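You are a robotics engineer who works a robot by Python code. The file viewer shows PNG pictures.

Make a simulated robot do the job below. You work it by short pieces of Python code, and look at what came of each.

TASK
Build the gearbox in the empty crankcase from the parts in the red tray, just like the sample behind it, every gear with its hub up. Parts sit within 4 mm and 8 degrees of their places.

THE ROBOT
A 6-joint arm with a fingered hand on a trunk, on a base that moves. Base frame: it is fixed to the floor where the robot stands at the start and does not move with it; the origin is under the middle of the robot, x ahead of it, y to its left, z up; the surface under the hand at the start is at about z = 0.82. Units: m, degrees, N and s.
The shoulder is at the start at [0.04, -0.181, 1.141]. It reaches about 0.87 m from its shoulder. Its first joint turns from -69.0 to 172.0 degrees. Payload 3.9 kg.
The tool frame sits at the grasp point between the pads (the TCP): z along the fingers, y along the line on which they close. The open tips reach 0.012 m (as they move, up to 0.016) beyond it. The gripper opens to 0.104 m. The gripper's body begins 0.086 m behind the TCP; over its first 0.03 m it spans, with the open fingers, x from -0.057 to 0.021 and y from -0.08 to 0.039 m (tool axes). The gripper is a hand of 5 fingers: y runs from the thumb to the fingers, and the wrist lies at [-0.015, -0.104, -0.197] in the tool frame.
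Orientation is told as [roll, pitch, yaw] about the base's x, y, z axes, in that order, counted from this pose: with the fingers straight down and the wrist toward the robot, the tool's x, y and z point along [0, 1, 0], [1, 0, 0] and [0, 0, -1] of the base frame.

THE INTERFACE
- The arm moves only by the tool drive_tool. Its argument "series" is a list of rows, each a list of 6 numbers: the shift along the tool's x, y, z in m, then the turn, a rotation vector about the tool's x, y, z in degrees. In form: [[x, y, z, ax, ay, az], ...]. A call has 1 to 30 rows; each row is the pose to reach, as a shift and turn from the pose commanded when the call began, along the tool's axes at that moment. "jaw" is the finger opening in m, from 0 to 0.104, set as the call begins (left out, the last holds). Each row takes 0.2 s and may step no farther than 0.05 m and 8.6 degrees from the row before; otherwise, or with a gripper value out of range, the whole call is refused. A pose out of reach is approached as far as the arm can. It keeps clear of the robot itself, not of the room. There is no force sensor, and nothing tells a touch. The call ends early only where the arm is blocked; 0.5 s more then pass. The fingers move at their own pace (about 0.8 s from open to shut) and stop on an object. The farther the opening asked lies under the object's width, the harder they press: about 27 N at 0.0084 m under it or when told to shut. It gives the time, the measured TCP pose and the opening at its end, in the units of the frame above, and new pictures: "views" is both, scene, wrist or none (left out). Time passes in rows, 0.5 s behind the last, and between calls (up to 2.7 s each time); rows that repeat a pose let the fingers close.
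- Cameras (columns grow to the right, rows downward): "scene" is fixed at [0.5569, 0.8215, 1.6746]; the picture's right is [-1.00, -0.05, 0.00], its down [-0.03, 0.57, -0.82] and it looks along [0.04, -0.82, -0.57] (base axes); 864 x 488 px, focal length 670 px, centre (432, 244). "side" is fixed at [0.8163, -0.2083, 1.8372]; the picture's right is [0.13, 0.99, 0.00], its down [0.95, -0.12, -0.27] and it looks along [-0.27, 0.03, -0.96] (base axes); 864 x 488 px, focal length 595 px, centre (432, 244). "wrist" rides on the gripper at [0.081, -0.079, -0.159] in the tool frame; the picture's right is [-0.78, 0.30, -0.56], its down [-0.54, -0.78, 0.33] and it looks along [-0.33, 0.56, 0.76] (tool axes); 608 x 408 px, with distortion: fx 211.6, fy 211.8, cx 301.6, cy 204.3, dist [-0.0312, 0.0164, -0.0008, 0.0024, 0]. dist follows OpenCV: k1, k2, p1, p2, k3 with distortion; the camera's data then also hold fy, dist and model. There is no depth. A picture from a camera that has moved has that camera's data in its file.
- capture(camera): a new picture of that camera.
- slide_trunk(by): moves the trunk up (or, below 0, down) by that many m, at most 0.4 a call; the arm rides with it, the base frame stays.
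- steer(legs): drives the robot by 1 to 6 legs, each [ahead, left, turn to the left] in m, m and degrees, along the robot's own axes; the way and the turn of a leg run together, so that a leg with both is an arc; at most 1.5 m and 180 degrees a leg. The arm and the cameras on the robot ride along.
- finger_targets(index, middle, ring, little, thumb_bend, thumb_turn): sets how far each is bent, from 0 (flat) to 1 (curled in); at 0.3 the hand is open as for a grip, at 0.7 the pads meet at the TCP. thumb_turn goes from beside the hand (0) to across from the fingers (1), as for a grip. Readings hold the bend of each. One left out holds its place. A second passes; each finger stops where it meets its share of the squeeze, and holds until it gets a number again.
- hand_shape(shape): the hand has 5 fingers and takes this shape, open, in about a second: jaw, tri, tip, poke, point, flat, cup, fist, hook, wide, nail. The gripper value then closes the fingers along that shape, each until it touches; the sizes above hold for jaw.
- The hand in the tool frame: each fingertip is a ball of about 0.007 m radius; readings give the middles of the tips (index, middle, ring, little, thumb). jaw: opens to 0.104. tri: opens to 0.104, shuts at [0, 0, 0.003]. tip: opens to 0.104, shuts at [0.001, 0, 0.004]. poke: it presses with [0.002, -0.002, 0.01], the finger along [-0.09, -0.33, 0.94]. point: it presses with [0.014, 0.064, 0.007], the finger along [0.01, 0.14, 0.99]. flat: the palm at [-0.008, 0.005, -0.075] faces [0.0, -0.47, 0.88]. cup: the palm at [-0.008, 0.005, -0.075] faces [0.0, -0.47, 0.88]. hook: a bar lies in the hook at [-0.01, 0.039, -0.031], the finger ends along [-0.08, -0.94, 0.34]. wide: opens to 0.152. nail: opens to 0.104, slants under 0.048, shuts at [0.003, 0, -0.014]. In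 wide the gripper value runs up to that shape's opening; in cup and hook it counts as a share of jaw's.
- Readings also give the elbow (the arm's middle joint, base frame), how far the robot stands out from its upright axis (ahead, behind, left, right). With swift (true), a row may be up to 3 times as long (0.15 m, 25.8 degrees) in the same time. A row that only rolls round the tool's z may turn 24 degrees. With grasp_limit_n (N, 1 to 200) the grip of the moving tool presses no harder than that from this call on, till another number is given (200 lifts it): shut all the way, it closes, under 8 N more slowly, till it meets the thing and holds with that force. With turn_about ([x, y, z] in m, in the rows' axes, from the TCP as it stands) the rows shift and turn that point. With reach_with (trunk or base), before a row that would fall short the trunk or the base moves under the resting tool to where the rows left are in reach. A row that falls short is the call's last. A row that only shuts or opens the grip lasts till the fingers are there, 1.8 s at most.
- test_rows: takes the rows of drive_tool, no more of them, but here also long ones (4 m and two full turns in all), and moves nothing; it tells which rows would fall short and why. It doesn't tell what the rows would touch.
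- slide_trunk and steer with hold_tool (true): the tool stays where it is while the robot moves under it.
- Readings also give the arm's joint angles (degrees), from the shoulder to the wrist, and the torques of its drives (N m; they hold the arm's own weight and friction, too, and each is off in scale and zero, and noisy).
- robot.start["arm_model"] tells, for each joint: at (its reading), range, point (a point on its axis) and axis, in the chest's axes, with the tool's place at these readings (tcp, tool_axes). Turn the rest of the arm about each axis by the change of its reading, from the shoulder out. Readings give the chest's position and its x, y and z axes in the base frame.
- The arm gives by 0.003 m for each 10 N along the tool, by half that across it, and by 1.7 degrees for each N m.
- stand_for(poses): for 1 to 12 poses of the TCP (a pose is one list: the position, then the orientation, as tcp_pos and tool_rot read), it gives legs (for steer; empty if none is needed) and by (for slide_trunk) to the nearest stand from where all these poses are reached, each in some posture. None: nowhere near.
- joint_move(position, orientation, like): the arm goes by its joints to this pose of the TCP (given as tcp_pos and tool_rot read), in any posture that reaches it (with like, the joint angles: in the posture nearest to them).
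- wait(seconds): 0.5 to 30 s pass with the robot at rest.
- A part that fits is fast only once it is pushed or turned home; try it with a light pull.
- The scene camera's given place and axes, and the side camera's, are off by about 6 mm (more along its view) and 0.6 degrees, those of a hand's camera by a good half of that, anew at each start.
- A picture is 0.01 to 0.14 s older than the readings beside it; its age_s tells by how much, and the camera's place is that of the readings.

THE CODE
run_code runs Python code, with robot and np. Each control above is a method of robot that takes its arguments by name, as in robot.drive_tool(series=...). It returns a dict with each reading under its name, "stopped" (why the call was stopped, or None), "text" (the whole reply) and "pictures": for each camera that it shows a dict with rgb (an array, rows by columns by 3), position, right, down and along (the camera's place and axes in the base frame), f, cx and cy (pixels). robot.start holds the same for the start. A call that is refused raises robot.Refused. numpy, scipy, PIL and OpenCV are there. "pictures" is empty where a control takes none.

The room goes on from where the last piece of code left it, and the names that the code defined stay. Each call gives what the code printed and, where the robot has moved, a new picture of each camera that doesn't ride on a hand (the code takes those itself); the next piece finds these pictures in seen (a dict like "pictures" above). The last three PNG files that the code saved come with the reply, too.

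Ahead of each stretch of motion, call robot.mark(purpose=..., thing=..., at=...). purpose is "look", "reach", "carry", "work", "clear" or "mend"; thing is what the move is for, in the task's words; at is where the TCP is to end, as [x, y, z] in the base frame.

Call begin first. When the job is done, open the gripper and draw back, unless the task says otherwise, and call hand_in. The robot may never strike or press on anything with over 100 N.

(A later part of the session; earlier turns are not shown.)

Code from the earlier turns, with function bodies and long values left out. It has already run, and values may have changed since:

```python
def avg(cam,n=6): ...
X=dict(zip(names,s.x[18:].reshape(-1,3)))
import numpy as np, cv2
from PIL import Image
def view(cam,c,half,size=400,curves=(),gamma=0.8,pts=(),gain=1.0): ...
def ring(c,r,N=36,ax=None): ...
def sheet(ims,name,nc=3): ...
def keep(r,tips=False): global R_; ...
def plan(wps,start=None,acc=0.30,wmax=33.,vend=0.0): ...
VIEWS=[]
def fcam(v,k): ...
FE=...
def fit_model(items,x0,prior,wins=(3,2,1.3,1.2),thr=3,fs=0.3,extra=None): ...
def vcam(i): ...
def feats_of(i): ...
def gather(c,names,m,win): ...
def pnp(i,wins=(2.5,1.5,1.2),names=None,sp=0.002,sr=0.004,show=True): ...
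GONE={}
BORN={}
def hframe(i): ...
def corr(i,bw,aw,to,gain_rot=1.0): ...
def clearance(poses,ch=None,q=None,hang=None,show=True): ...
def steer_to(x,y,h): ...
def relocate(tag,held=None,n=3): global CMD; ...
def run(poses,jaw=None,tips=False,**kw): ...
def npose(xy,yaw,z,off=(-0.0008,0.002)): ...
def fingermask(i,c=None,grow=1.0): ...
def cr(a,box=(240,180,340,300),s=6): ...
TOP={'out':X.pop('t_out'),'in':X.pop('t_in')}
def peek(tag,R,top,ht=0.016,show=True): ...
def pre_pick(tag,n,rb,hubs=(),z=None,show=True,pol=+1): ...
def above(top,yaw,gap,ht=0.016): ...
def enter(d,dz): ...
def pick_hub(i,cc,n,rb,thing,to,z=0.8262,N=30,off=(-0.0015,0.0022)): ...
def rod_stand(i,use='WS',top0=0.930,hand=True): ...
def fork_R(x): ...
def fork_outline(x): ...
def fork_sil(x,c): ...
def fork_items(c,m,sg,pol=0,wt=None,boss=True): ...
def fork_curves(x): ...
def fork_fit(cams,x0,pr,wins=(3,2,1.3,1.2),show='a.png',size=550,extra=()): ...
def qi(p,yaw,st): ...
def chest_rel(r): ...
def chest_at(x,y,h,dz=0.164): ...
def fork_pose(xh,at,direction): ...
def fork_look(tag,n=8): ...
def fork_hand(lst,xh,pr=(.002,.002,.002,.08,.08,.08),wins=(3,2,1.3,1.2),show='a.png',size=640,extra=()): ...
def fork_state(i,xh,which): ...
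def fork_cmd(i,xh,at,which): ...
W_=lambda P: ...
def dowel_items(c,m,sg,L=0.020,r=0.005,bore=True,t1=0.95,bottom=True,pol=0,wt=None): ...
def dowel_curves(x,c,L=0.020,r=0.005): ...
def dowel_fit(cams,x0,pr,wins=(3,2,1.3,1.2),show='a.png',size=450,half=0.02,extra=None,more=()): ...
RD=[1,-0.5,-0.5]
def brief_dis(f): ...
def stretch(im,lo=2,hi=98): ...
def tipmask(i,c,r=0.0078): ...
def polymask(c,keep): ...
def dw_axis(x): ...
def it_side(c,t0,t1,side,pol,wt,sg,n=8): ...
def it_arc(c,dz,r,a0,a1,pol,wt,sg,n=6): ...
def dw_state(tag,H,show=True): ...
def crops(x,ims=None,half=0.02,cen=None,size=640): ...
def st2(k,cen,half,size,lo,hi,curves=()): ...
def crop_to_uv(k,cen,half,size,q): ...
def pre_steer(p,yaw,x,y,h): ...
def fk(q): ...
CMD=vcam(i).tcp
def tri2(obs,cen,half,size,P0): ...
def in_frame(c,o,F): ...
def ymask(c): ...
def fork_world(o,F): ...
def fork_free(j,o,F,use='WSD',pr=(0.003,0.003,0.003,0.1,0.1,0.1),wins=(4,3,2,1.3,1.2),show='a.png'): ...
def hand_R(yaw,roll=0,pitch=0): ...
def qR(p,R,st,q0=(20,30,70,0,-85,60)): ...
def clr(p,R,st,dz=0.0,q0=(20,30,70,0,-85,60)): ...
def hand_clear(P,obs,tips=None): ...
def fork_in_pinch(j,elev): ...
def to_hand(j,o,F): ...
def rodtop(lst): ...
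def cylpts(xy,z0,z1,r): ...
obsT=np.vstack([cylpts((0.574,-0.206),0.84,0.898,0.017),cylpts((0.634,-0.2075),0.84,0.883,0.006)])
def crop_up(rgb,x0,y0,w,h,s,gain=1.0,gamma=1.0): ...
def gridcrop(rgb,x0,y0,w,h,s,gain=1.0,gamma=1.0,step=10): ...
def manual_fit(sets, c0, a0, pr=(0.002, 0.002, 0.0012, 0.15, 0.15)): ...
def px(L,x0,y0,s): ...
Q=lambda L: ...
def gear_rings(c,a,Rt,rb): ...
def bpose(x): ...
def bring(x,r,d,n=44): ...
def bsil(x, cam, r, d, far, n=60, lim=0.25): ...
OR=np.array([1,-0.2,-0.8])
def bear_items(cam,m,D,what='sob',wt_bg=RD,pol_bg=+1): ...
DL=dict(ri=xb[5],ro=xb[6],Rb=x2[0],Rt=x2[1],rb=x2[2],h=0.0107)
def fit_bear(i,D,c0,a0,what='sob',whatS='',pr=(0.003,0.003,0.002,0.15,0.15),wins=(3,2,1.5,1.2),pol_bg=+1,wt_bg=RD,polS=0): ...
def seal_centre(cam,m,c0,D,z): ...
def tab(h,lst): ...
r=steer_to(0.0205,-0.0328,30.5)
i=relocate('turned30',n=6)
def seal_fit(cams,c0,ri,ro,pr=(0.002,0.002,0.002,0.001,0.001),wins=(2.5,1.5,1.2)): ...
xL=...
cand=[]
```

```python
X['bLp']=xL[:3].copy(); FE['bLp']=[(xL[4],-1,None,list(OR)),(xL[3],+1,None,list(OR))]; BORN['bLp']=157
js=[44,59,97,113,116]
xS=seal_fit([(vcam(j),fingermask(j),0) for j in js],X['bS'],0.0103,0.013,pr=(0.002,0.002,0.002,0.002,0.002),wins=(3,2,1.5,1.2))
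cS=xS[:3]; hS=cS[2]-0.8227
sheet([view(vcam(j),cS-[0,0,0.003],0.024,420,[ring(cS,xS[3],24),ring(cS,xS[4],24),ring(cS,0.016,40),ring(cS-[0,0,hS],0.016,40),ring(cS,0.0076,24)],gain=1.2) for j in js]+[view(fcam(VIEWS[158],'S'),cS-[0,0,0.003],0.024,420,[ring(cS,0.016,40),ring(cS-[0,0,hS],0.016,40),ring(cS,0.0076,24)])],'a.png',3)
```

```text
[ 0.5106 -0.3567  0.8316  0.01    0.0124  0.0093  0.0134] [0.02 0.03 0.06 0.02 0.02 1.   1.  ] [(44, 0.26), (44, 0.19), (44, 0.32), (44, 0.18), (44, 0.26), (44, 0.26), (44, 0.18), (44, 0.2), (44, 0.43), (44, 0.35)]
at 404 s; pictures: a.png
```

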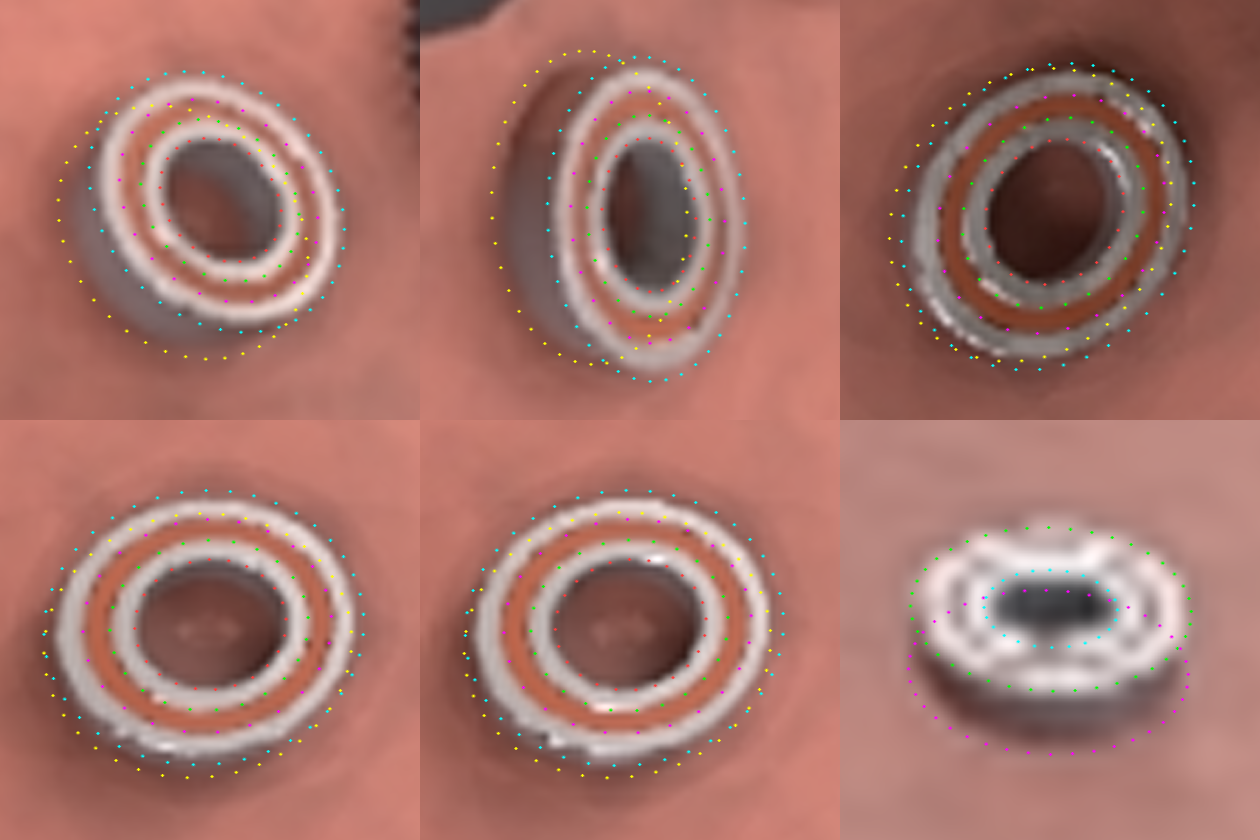

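```python
X['bS']=cS.copy(); FE['bS']=[(xS[4],-1,None,list(OR)),(xS[3],+1,None,list(OR))]
yaw=-58
pp=npose(X['bS'],yaw,0.841)
P=plan([(np.array([0.66,-0.29,0.93]),-34,0.22,0.05),(np.array([pp[0]+0.03,pp[1]+0.006,0.868]),yaw+2,0.17,0.022),(pp,yaw,0.08)],acc=0.35)
clearance(P)
print(hand_clear(P+[(np.array([pp[0],pp[1],0.817]),P[-1][1])],obsT))
for p,R in P: print(np.round(p,3),end=' ')
```

```text
rows 13 err 0.0 qmin [-29.  22.  73.  -3. -87.  36.] qmax [ 36.  53. 110.  11. -80. 111.] qend [-29.  50. 110.   8. -86. 111.] near {'table': (0.031, 12, 3)}
[(0.15, 4), (0.132, 4), (0.106, 4), (0.083, 4), (0.072, 4), (0.072, 4), (0.068, 4), (0.071, 4), (0.081, 8), (0.091, 8), (0.099, 8), (0.105, 8), (0.108, 8), (0.108, 8)]
[ 0.761 -0.149  0.978] [ 0.748 -0.167  0.972] [ 0.728 -0.195  0.962] [ 0.703 -0.229  0.951] [ 0.679 -0.263  0.939] [ 0.652 -0.289  0.926] [ 0.625 -0.308  0.912] [ 0.598 -0.322  0.898] [ 0.571 -0.336  0.884] [ 0.545 -0.349  0.87 ] [ 0.527 -0.355  0.857] [ 0.516 -0.357  0.847] [ 0.509 -0.358  0.841]
at 404 s; pictures: none, as the robot has not moved
```

```python
run(P,jaw=0.040,tips=True)
i,cc=pre_pick('pre_bS','bS',0.0076,hubs=[(0.015,0),(0.015,0.0089)])
```

```text
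t 408.1 tcp [0.5094, -0.3601, 0.8422] [0.1, 0.2, -57.7] w 0.0404 stop None q [-29.2, 49.6, 110.5, 7.5, -86.0, 110.5] base [0.0263, -0.0355, 30.6] chest z 1.3083
bend [0.64, 0.93, 0.95, 0.96, 0.44, 1.0] tips [[0.0016, 0.0268, -0.0135], [-0.0097, -0.0048, -0.0473], [-0.0249, -0.0068, -0.055], [-0.0363, -0.008, -0.0621], [0.0004, -0.0275, -0.0151]]
  off cmd mm [ 0.1 -1.7  1.2] deg [0.22 0.02 0.3 ]
  view 159 pre_bS settled [ 0.5096 -0.3607  0.8401] [  0.05   0.28 -57.76] off cmd mm [ 0.3 -2.3 -0.9]
  pnp 159 mm [ 0.29  1.93 -0.14] deg [-0.04  0.05 -0.06] sd [0.08 0.13 0.18] {'gold': (32, 0.21), 'ringA': (31, 0.34), 'bS': (26, 0.1)}
  real [ 0.5099 -0.3588  0.84  ] -cmd [ 0.6 -0.4 -1. ] part [ 0.5107 -0.357   0.8316] vs X mm [ 0.06 -0.37  0.  ] r 0.0078 [(40, 0.07)] in hand [-1.   1.6 -8.4]
at 408 s; pictures: scene, side, a.png
```

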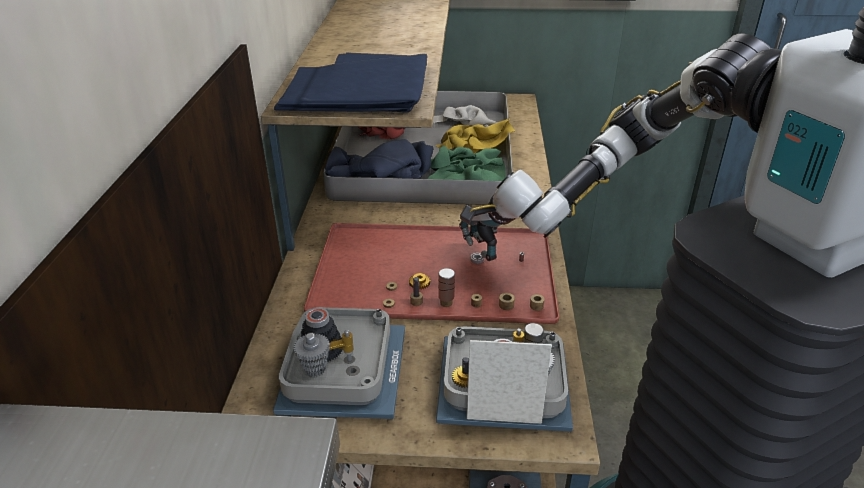

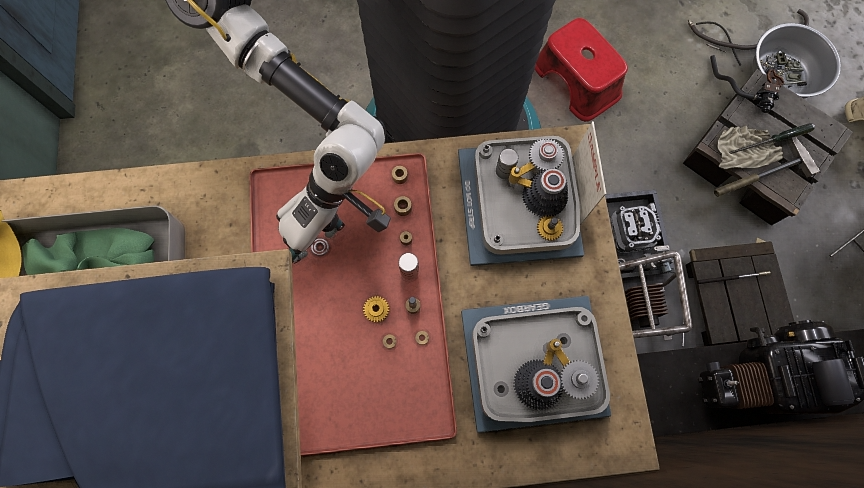

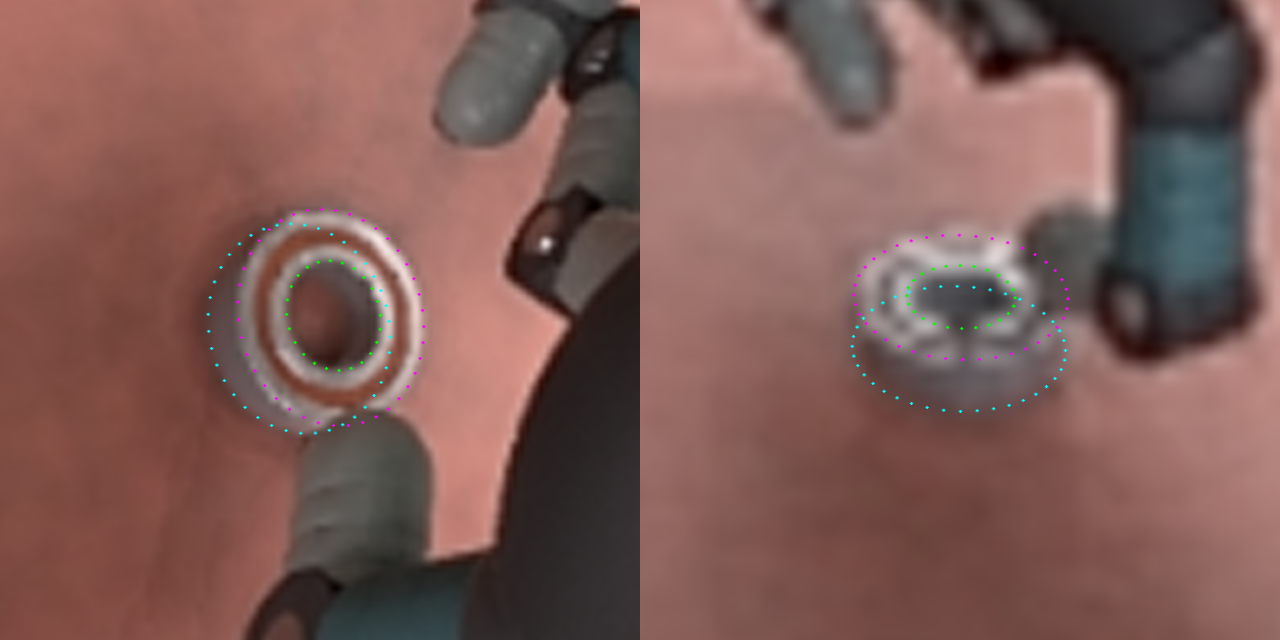

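```python
i0=i
i=pick_hub(i,cc,'bS',0.0076,'small bearing',[0.7911,0.0282,0.925],z=0.8168,N=20,off=(-0.0008,0.0019))
GONE['bS']=i-1
xb=np.r_[X['bS'],0,0]; c_=vcam(i0); m_=fingermask(i0)
it=[(c_,m_,lambda x,c: bsil(xb,c,x[0],0.0089,False,24),+1,RD,0.4),(c_,m_,lambda x,c: bsil(xb,c,x[1],0,True,24),+1,RD,0.4),(c_,m_,lambda x,c: bsil(xb,c,x[2],0.0089,True,10,0.75),-1,RD,0.4)]
x2,sd,st,E=fit_model(it,[0.015,0.015,0.0076],[0.001]*3,wins=(2,1.5,1.2),thr=1.5); print(x2,st)
DS=dict(ri=xS[3],ro=xS[4],Rb=x2[0],Rt=x2[1],rb=x2[2],h=0.0089)
o=fit_bear(i,DS,np.array([-0.0008,0.002,0.0145]),np.array([0,0,1.]))
```

```text
t 409.3 tcp [0.5093, -0.3594, 0.8183] [0.1, 0.2, -57.7] w 0.0404 stop None q [-26.3, 43.8, 106.0, 3.1, -83.8, 106.4] base [0.0263, -0.0355, 30.6] chest z 1.3083
  off cmd mm [ 0.4 -1.   0.5] deg [0.22 0.02 0.3 ]
t 411.2 tcp [0.5099, -0.3598, 0.8199] [0.1, 0.2, -57.7] w 0.0225 stop None q [-26.3, 43.9, 106.0, 3.2, -83.9, 106.5] base [0.0263, -0.0355, 30.6] chest z 1.3083
bend [0.72, 0.99, 1.0, 1.0, 0.5, 1.0] tips [[0.0041, 0.0179, -0.0131], [-0.0092, -0.0028, -0.0558], [-0.0252, -0.0069, -0.0629], [-0.0359, -0.0066, -0.0676], [0.0016, -0.021, -0.0149]]
  view 160 grip_bS settled [ 0.509  -0.3588  0.818 ] [  0.09   0.28 -57.79] off cmd mm [ 0.1 -0.4  0.2]
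  real [ 0.5111 -0.3588  0.8163] -cmd [ 2.2 -0.4 -1.6] moved [2.5 0.7 0. ] [(34, 0.37)] in hand [-1.4  3.2 15.3] tips z [0.8293 0.8313] radial [0.0193 0.0196] torq [2.58, 10.17, -0.59, 4.44, -1.08, -0.08, 0.07]
t 412.7 tcp [0.5097, -0.3613, 0.8389] [0.1, 0.2, -57.7] w 0.0223 stop None q [-29.2, 49.5, 110.4, 7.4, -85.9, 110.5] base [0.0263, -0.0355, 30.6] chest z 1.3083
bend [0.72, 1.0, 1.0, 1.0, 0.5, 1.0] tips [[0.0045, 0.0177, -0.0133], [-0.0085, -0.0031, -0.0589], [-0.0247, -0.0048, -0.065], [-0.0374, -0.0054, -0.0706], [0.002, -0.0212, -0.0142]]
  off cmd mm [ 0.8 -2.9 -0.9] deg [0.22 0.02 0.3 ]
  view 161 lift_bS settled [ 0.5107 -0.3613  0.8399] [  0.06   0.24 -57.77] off cmd mm [ 1.7 -3.   0. ]
  real [ 0.5102 -0.3595  0.8378] torq [3.72, 10.67, -0.54, 3.94, -1.29, -0.1, 0.07]
[0.0147 0.0155 0.0076] [(21, 0.28), (22, 0.19), (10, 0.26)]
  in hand mm [-0.04  2.52 12.04] tilt [-0.95 -0.01] sd [0.3  0.28 0.58] [0.63 0.59] [(39, 0.18), (23, 0.19), (18, 0.28), (9, 0.44), (12, 0.42)]
at 413 s; pictures: scene, side, b.png, a.png
```

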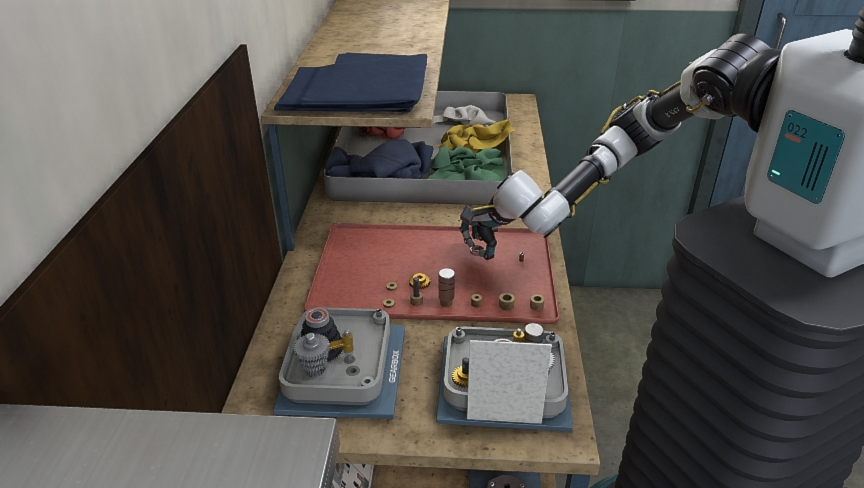

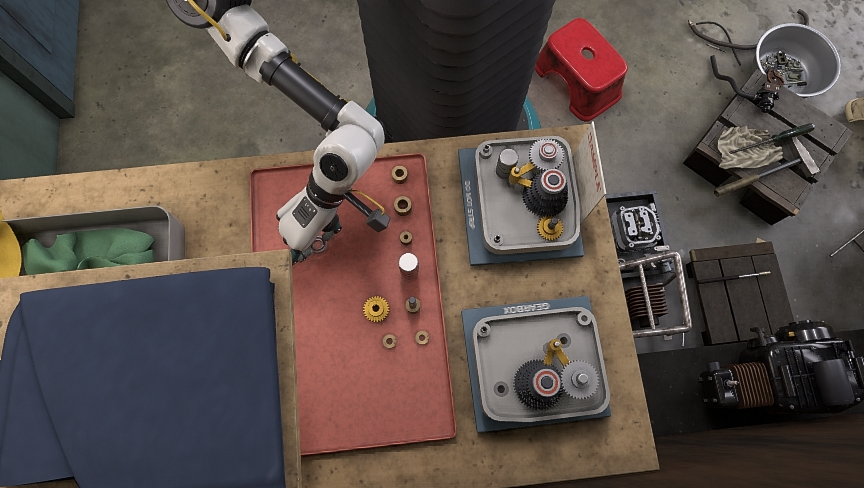

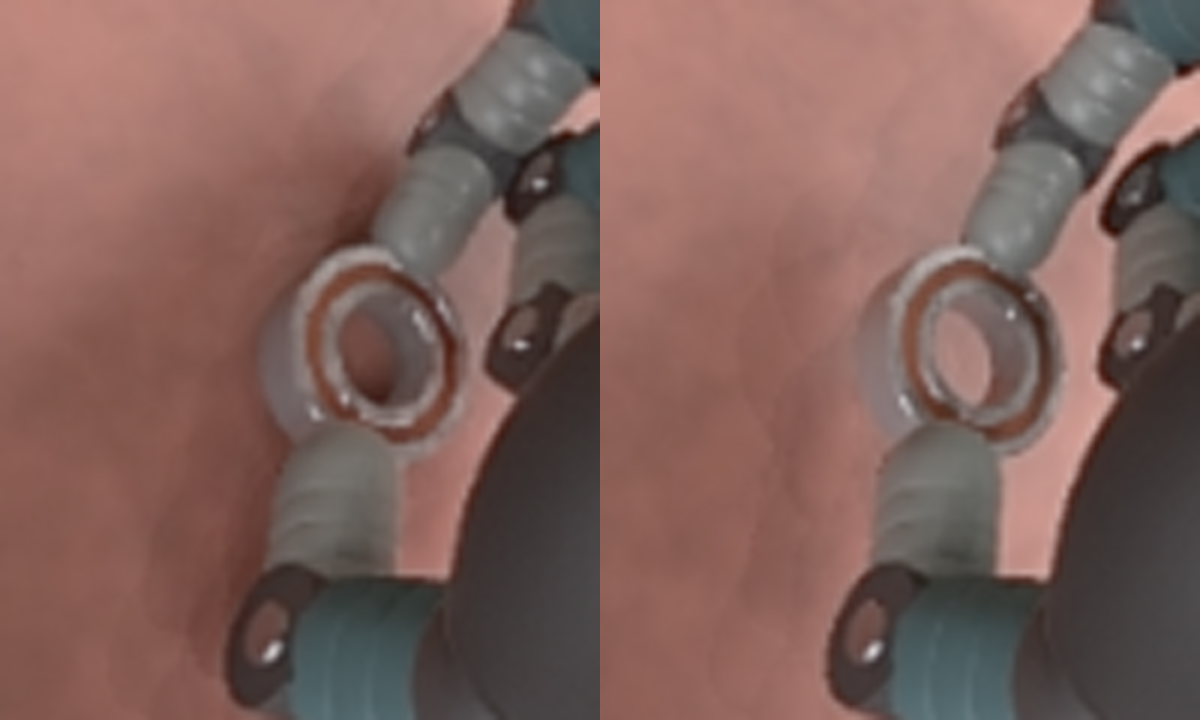

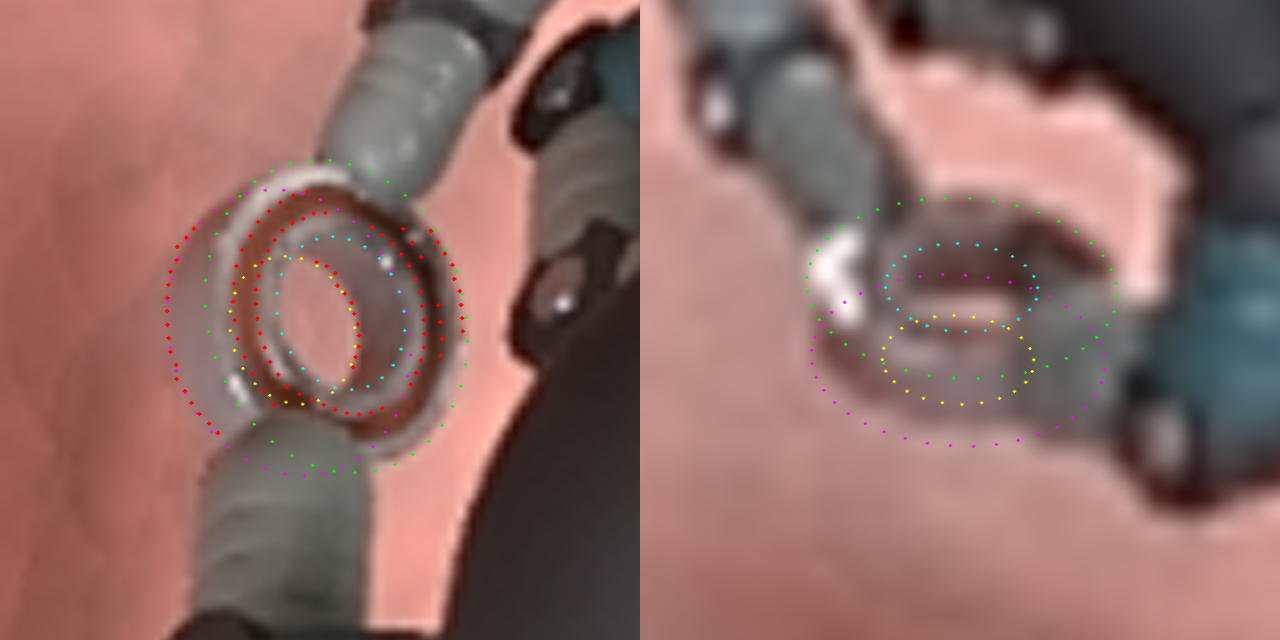

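```python
gb=np.array([-0.0006,0.0031,0.0132]); ga=o[1]
pa,Ra=above(TOP['in'],15,0.008,ht=0.0089); print(pa)
P=plan([(np.array([0.565,-0.345,0.875]),-52,0.15,0.03),(np.array([0.68,-0.25,0.945]),-28,0.2,0.06),(np.array([0.772,-0.03,0.975]),8,0.2,0.03),(np.array([pa[0]-0.004,pa[1]-0.012,0.962]),Ra,0.1,0.01),(pa,Ra,0.05)],acc=0.25)
clearance(P)
for p,R in P: print(np.round(p,3),end=' ')
print(hand_clear(P,obsT))
```

```text
[0.7923 0.0253 0.9452]
rows 19 err 0.0 qmin [-27.   8.  38.  -2. -87.  10.] qmax [ 56.  50. 109.   9. -58. 108.] qend [ 56.   8.  38.  -2. -58.  11.] near {'table': (0.033, 0, 3)}
[ 0.514 -0.357  0.843] [ 0.527 -0.354  0.851] [ 0.548 -0.349  0.864] [ 0.574 -0.337  0.88 ] [ 0.6   -0.316  0.896] [ 0.627 -0.294  0.913] [ 0.653 -0.271  0.928] [ 0.676 -0.243  0.941] [ 0.696 -0.211  0.95 ] [ 0.711 -0.177  0.955] [ 0.725 -0.142  0.96 ] [ 0.74  -0.107  0.965] [ 0.755 -0.072  0.969] [ 0.768 -0.039  0.973] [ 0.778 -0.015  0.97 ] [0.784 0.003 0.965] [0.789 0.016 0.958] [0.791 0.022 0.95 ] [0.792 0.025 0.945] [(0.105, 8), (0.098, 8), (0.088, 8), (0.079, 8), (0.072, 4), (0.064, 4), (0.067, 4), (0.071, 4), (0.082, 4), (0.1, 4), (0.124, 4), (0.153, 4), (0.185, 4), (0.215, 4), (0.236, 4), (0.249, 8), (0.256, 8), (0.257, 8), (0.258, 8)]
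at 413 s; pictures: none, as the robot has not moved
```

```python
run(P,tips=True)
i=peek('over_bS',0.015,TOP['in'],ht=0.0089,show=False); VIEWS[i]['S']=avg('scene',8)
pnp(i)
A,B=VIEWS[i-1]['W'],VIEWS[i]['W']
Image.fromarray(np.clip(np.hstack([cr(A),cr(B)]),0,255).astype(np.uint8)).save('b.png')
o=fit_bear(i,DS,gb,ga,what='s',whatS='',pr=(0.002,0.002,0.001,0.05,0.05))
pt,RH=hframe(i); cwld=pt+RH@o[0]; print(cwld)
cs=fcam(VIEWS[i],'S'); x_,st=seal_centre(cs,None,cwld+[0,-0.0005,0],DS,cwld[2]); print(np.round((x_[:2]-cwld[:2])*1000,2),np.round(x_[2:]*1000,2),st)
x_,st=seal_centre(cs,None,X['bLp'],DL,X['bLp'][2]); print('bLp',np.round((x_[:2]-X['bLp'][:2])*1000,2),st)
```

```text
t 416.9 tcp [0.7935, 0.0248, 0.9448] [0.2, 1.0, 14.9] w 0.0218 stop None q [54.3, 8.1, 41.5, -1.7, -59.9, 10.9] base [0.0263, -0.0355, 30.6] chest z 1.3078
bend [0.72, 1.0, 1.0, 1.0, 0.5, 1.0] tips [[0.0045, 0.0177, -0.0133], [-0.0085, -0.0031, -0.0589], [-0.0253, -0.004, -0.0645], [-0.0374, -0.0054, -0.0706], [0.0045, -0.0207, -0.015]]
  off cmd mm [ 1.2 -0.5 -0.4] deg [ 0.18  0.11 -0.1 ]
  view 162 over_bS settled [0.7941 0.0261 0.9439] [ 0.11  0.98 14.94] off cmd mm [ 1.8  0.8 -1.3]
  real [0.7936 0.0254 0.9442] -cmd mm [ 1.3  0.1 -1. ] bottom-top mm [1.31 0.1  7.04] axis [-0. -0.] torq [21.92, 2.68, -0.65, 8.05, -0.97, 0.76, 0.08]
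  pnp 162 mm [-0.53 -0.73  0.35] deg [-0.1  -0.08 -0.  ] sd [0.27 0.23 0.46] {'h_kick': (14, 0.05), 'h_drum': (32, 0.08), 'h_dB': (32, 0.16)}
  in hand mm [-0.07  3.67 12.32] tilt [ 0.12 -0.68] sd [0.35 0.32 0.64] [0.77 0.69] [(40, 0.28), (25, 0.17)]
[0.7928 0.029  0.9565]
[ 0.08 -1.3 ] [-1.56  0.75] [(44, 0.15), (41, 0.14)]
bLp [-0.12 -0.2 ] [(40, 0.19), (39, 0.23)]
at 417 s; pictures: scene, side, b.png, a.png
```

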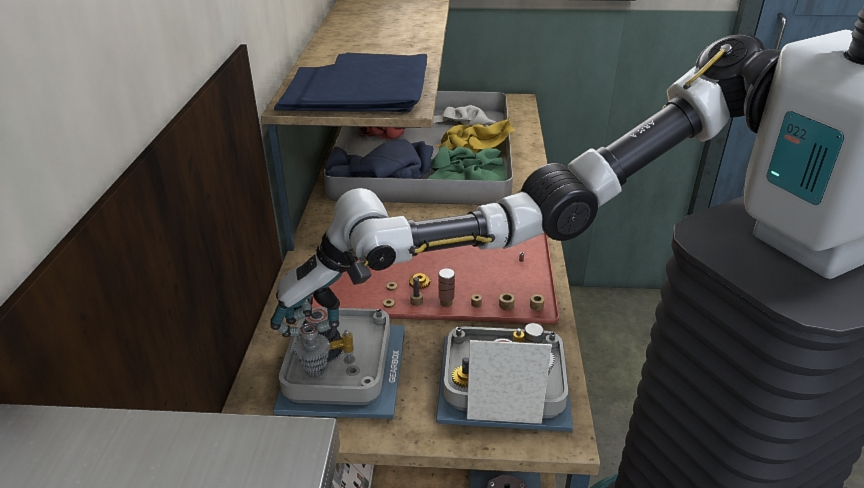

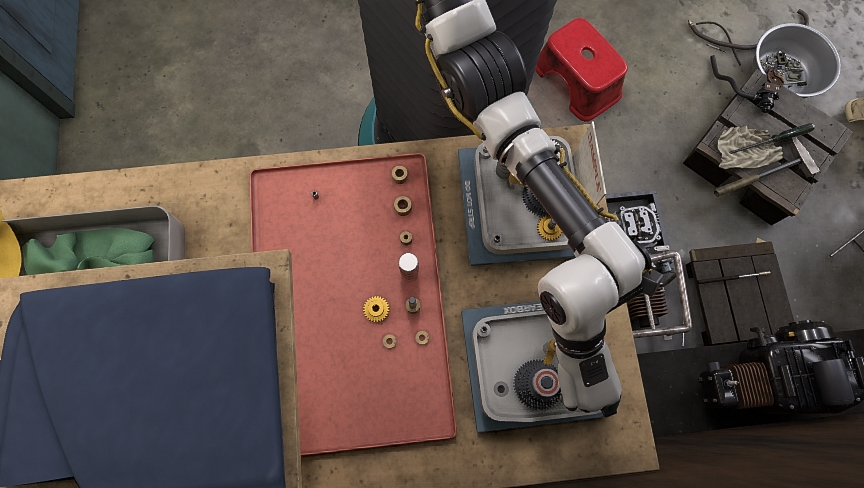

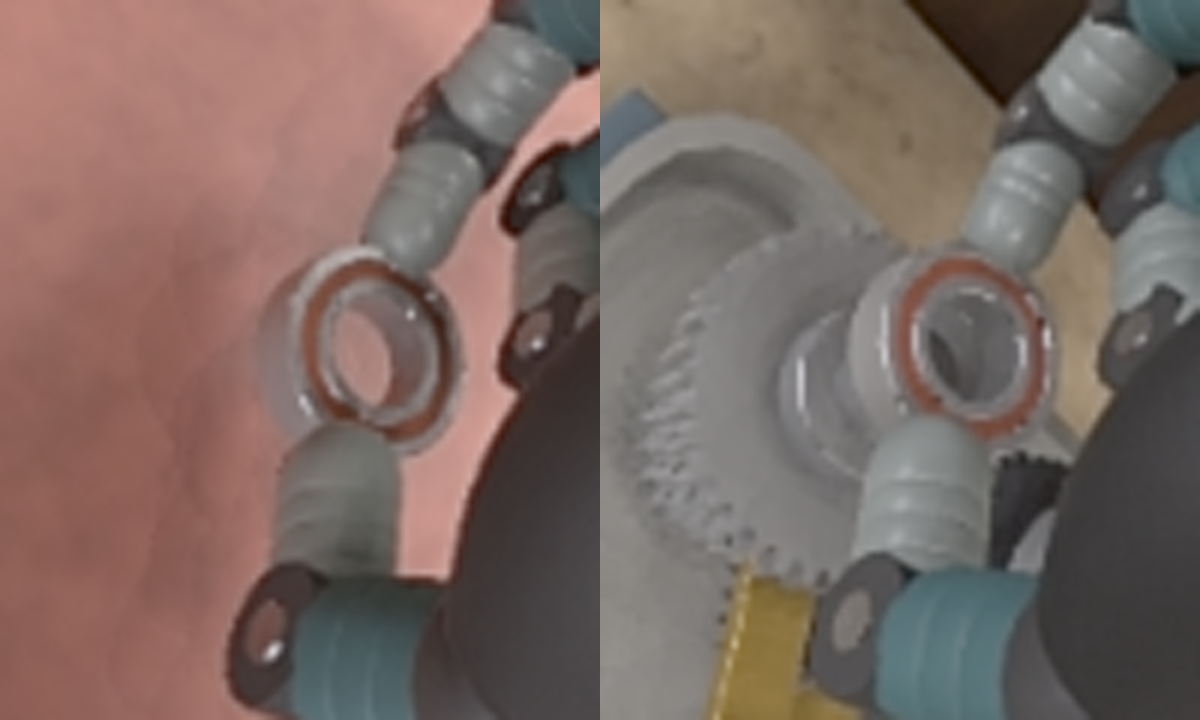

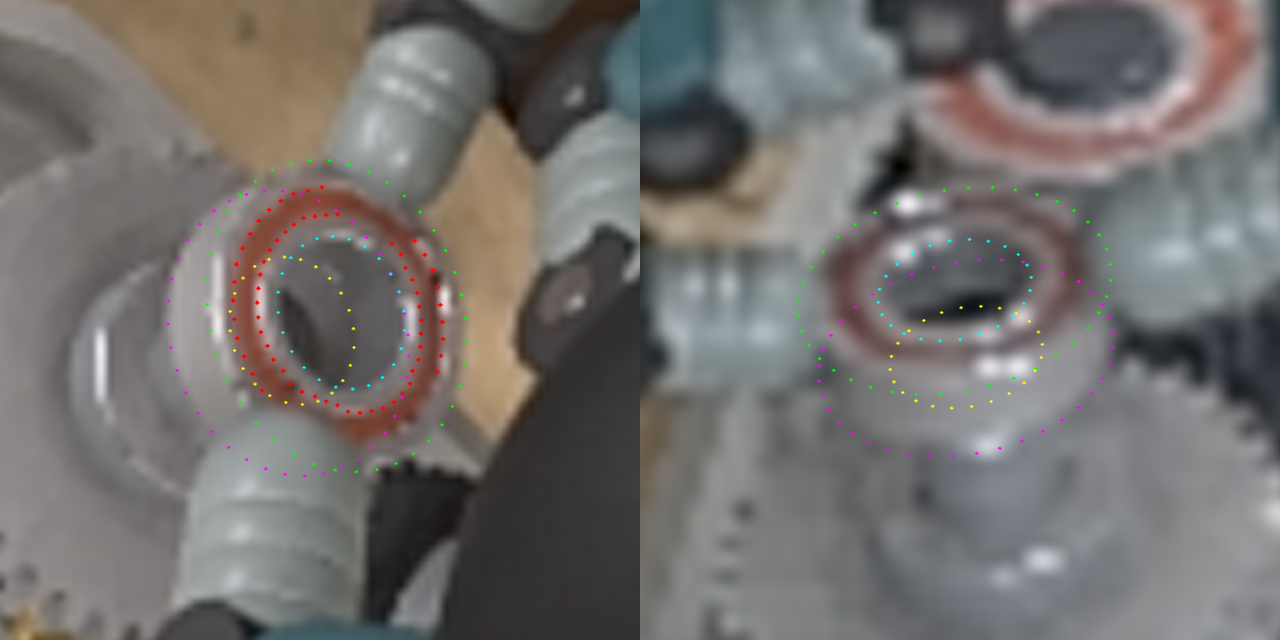

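```python
gb=np.array([-0.00056,0.00417,0.0133]); ga=np.array([np.radians(-0.3),np.radians(-0.4),1]); ga/=np.linalg.norm(ga)
pt,RH=hframe(i); pc,Rc=corr(i,pt+RH@(gb-0.0089*ga),RH@ga,TOP['in']+[0,0,0.0025],0.9)
d=pc-CMD[0]; print(d)
pc[:2]=CMD[0][:2]+0.7*d[:2]
run(plan([(pc+[0,0,0.002],Rc,0.03,0.002),(pc,Rc,0.02)]))
i=peek('near_bS',0.015,TOP['in'],ht=0.0089)
```

```text
[-0.0009 -0.0012 -0.0046]
t 418.3 tcp [0.7918, 0.0241, 0.9436] [0.1, 0.4, 14.9] w 0.0218 stop None q [53.1, 8.1, 42.9, -1.8, -59.9, 11.1] base [0.0263, -0.0355, 30.6] chest z 1.3078
  off cmd mm [ 0.2 -0.4  3. ] deg [ 0.44  0.14 -0.1 ]
  view 163 near_bS settled [0.792  0.0237 0.9417] [ 0.05  0.58 14.83] off cmd mm [ 0.4 -0.8  1.1]
  real [0.7916 0.0243 0.9413] -cmd mm [ 0.  -0.1  0.7] bottom-top mm [-1.    0.1   4.22] axis [ 0.3 -0.3] torq [21.63, 2.75, -0.59, 8.06, -0.96, 0.7, 0.04]
at 418 s; pictures: scene, side, b.png
```

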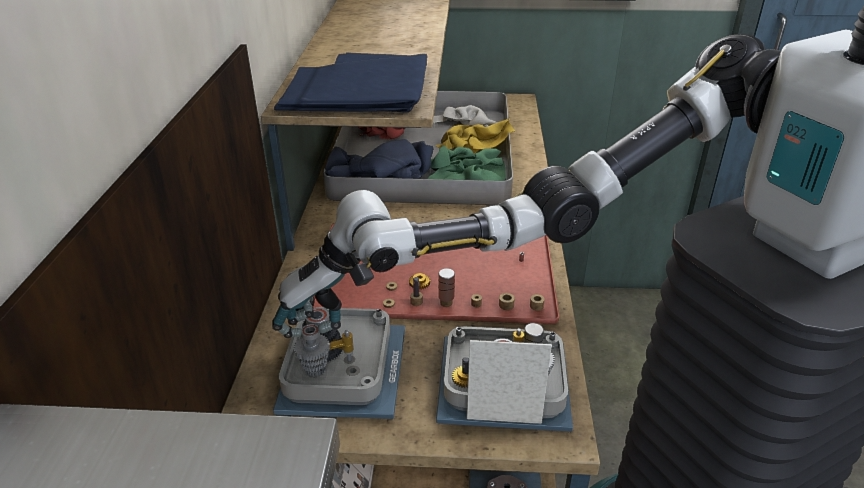

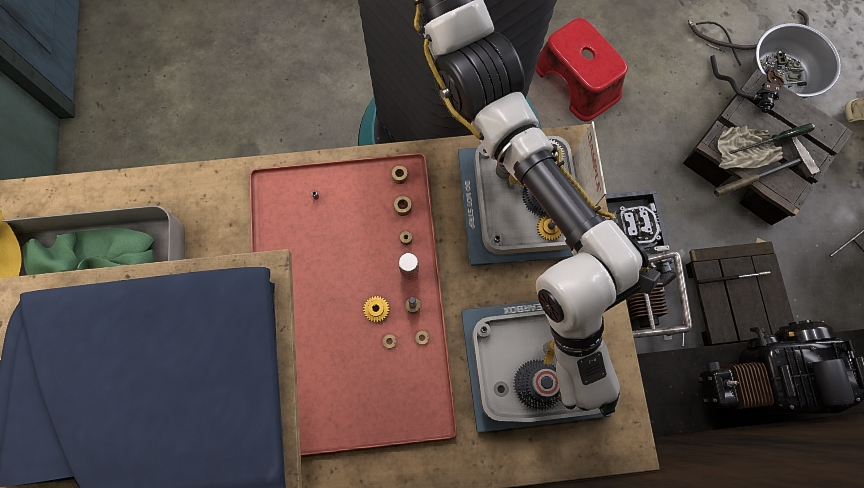

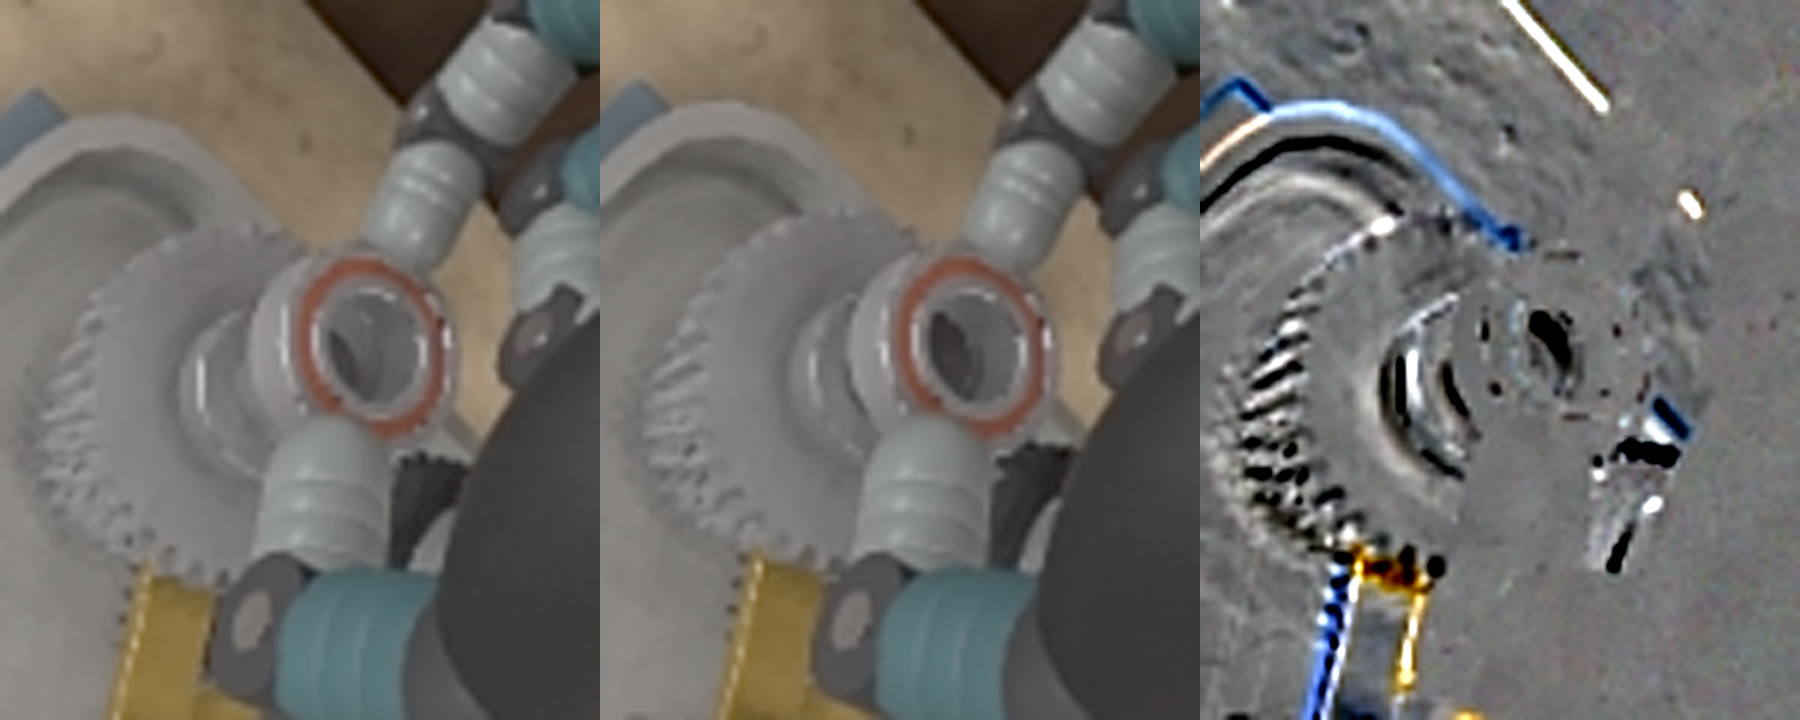

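```python
enter((0.0005,0.0),0.009)
i=peek('enter_bS',0.015,TOP['in'],ht=0.0089)
```

```text
t 419.2 tcp [0.7913, 0.0236, 0.9325] [-0.5, 0.2, 14.9] w 0.0218 stop None q [53.0, 8.0, 41.4, -2.5, -57.9, 11.3] base [0.0263, -0.0355, 30.6] chest z 1.3078
  off cmd mm [-0.8 -0.9  0.9] deg [-0.09 -0.2  -0.1 ]
  view 164 enter_bS settled [0.7928 0.024  0.9316] [-0.43  0.31 14.89] off cmd mm [ 0.6 -0.5 -0. ]
  real [0.7924 0.0234 0.932 ] -cmd mm [ 0.2 -1.   0.4] bottom-top mm [-0.32 -0.78 -5.12] axis [-0.1  0.1] torq [21.76, 3.15, -0.6, 7.41, -0.94, 0.81, 0.0]
at 419 s; pictures: scene, side, b.png
```

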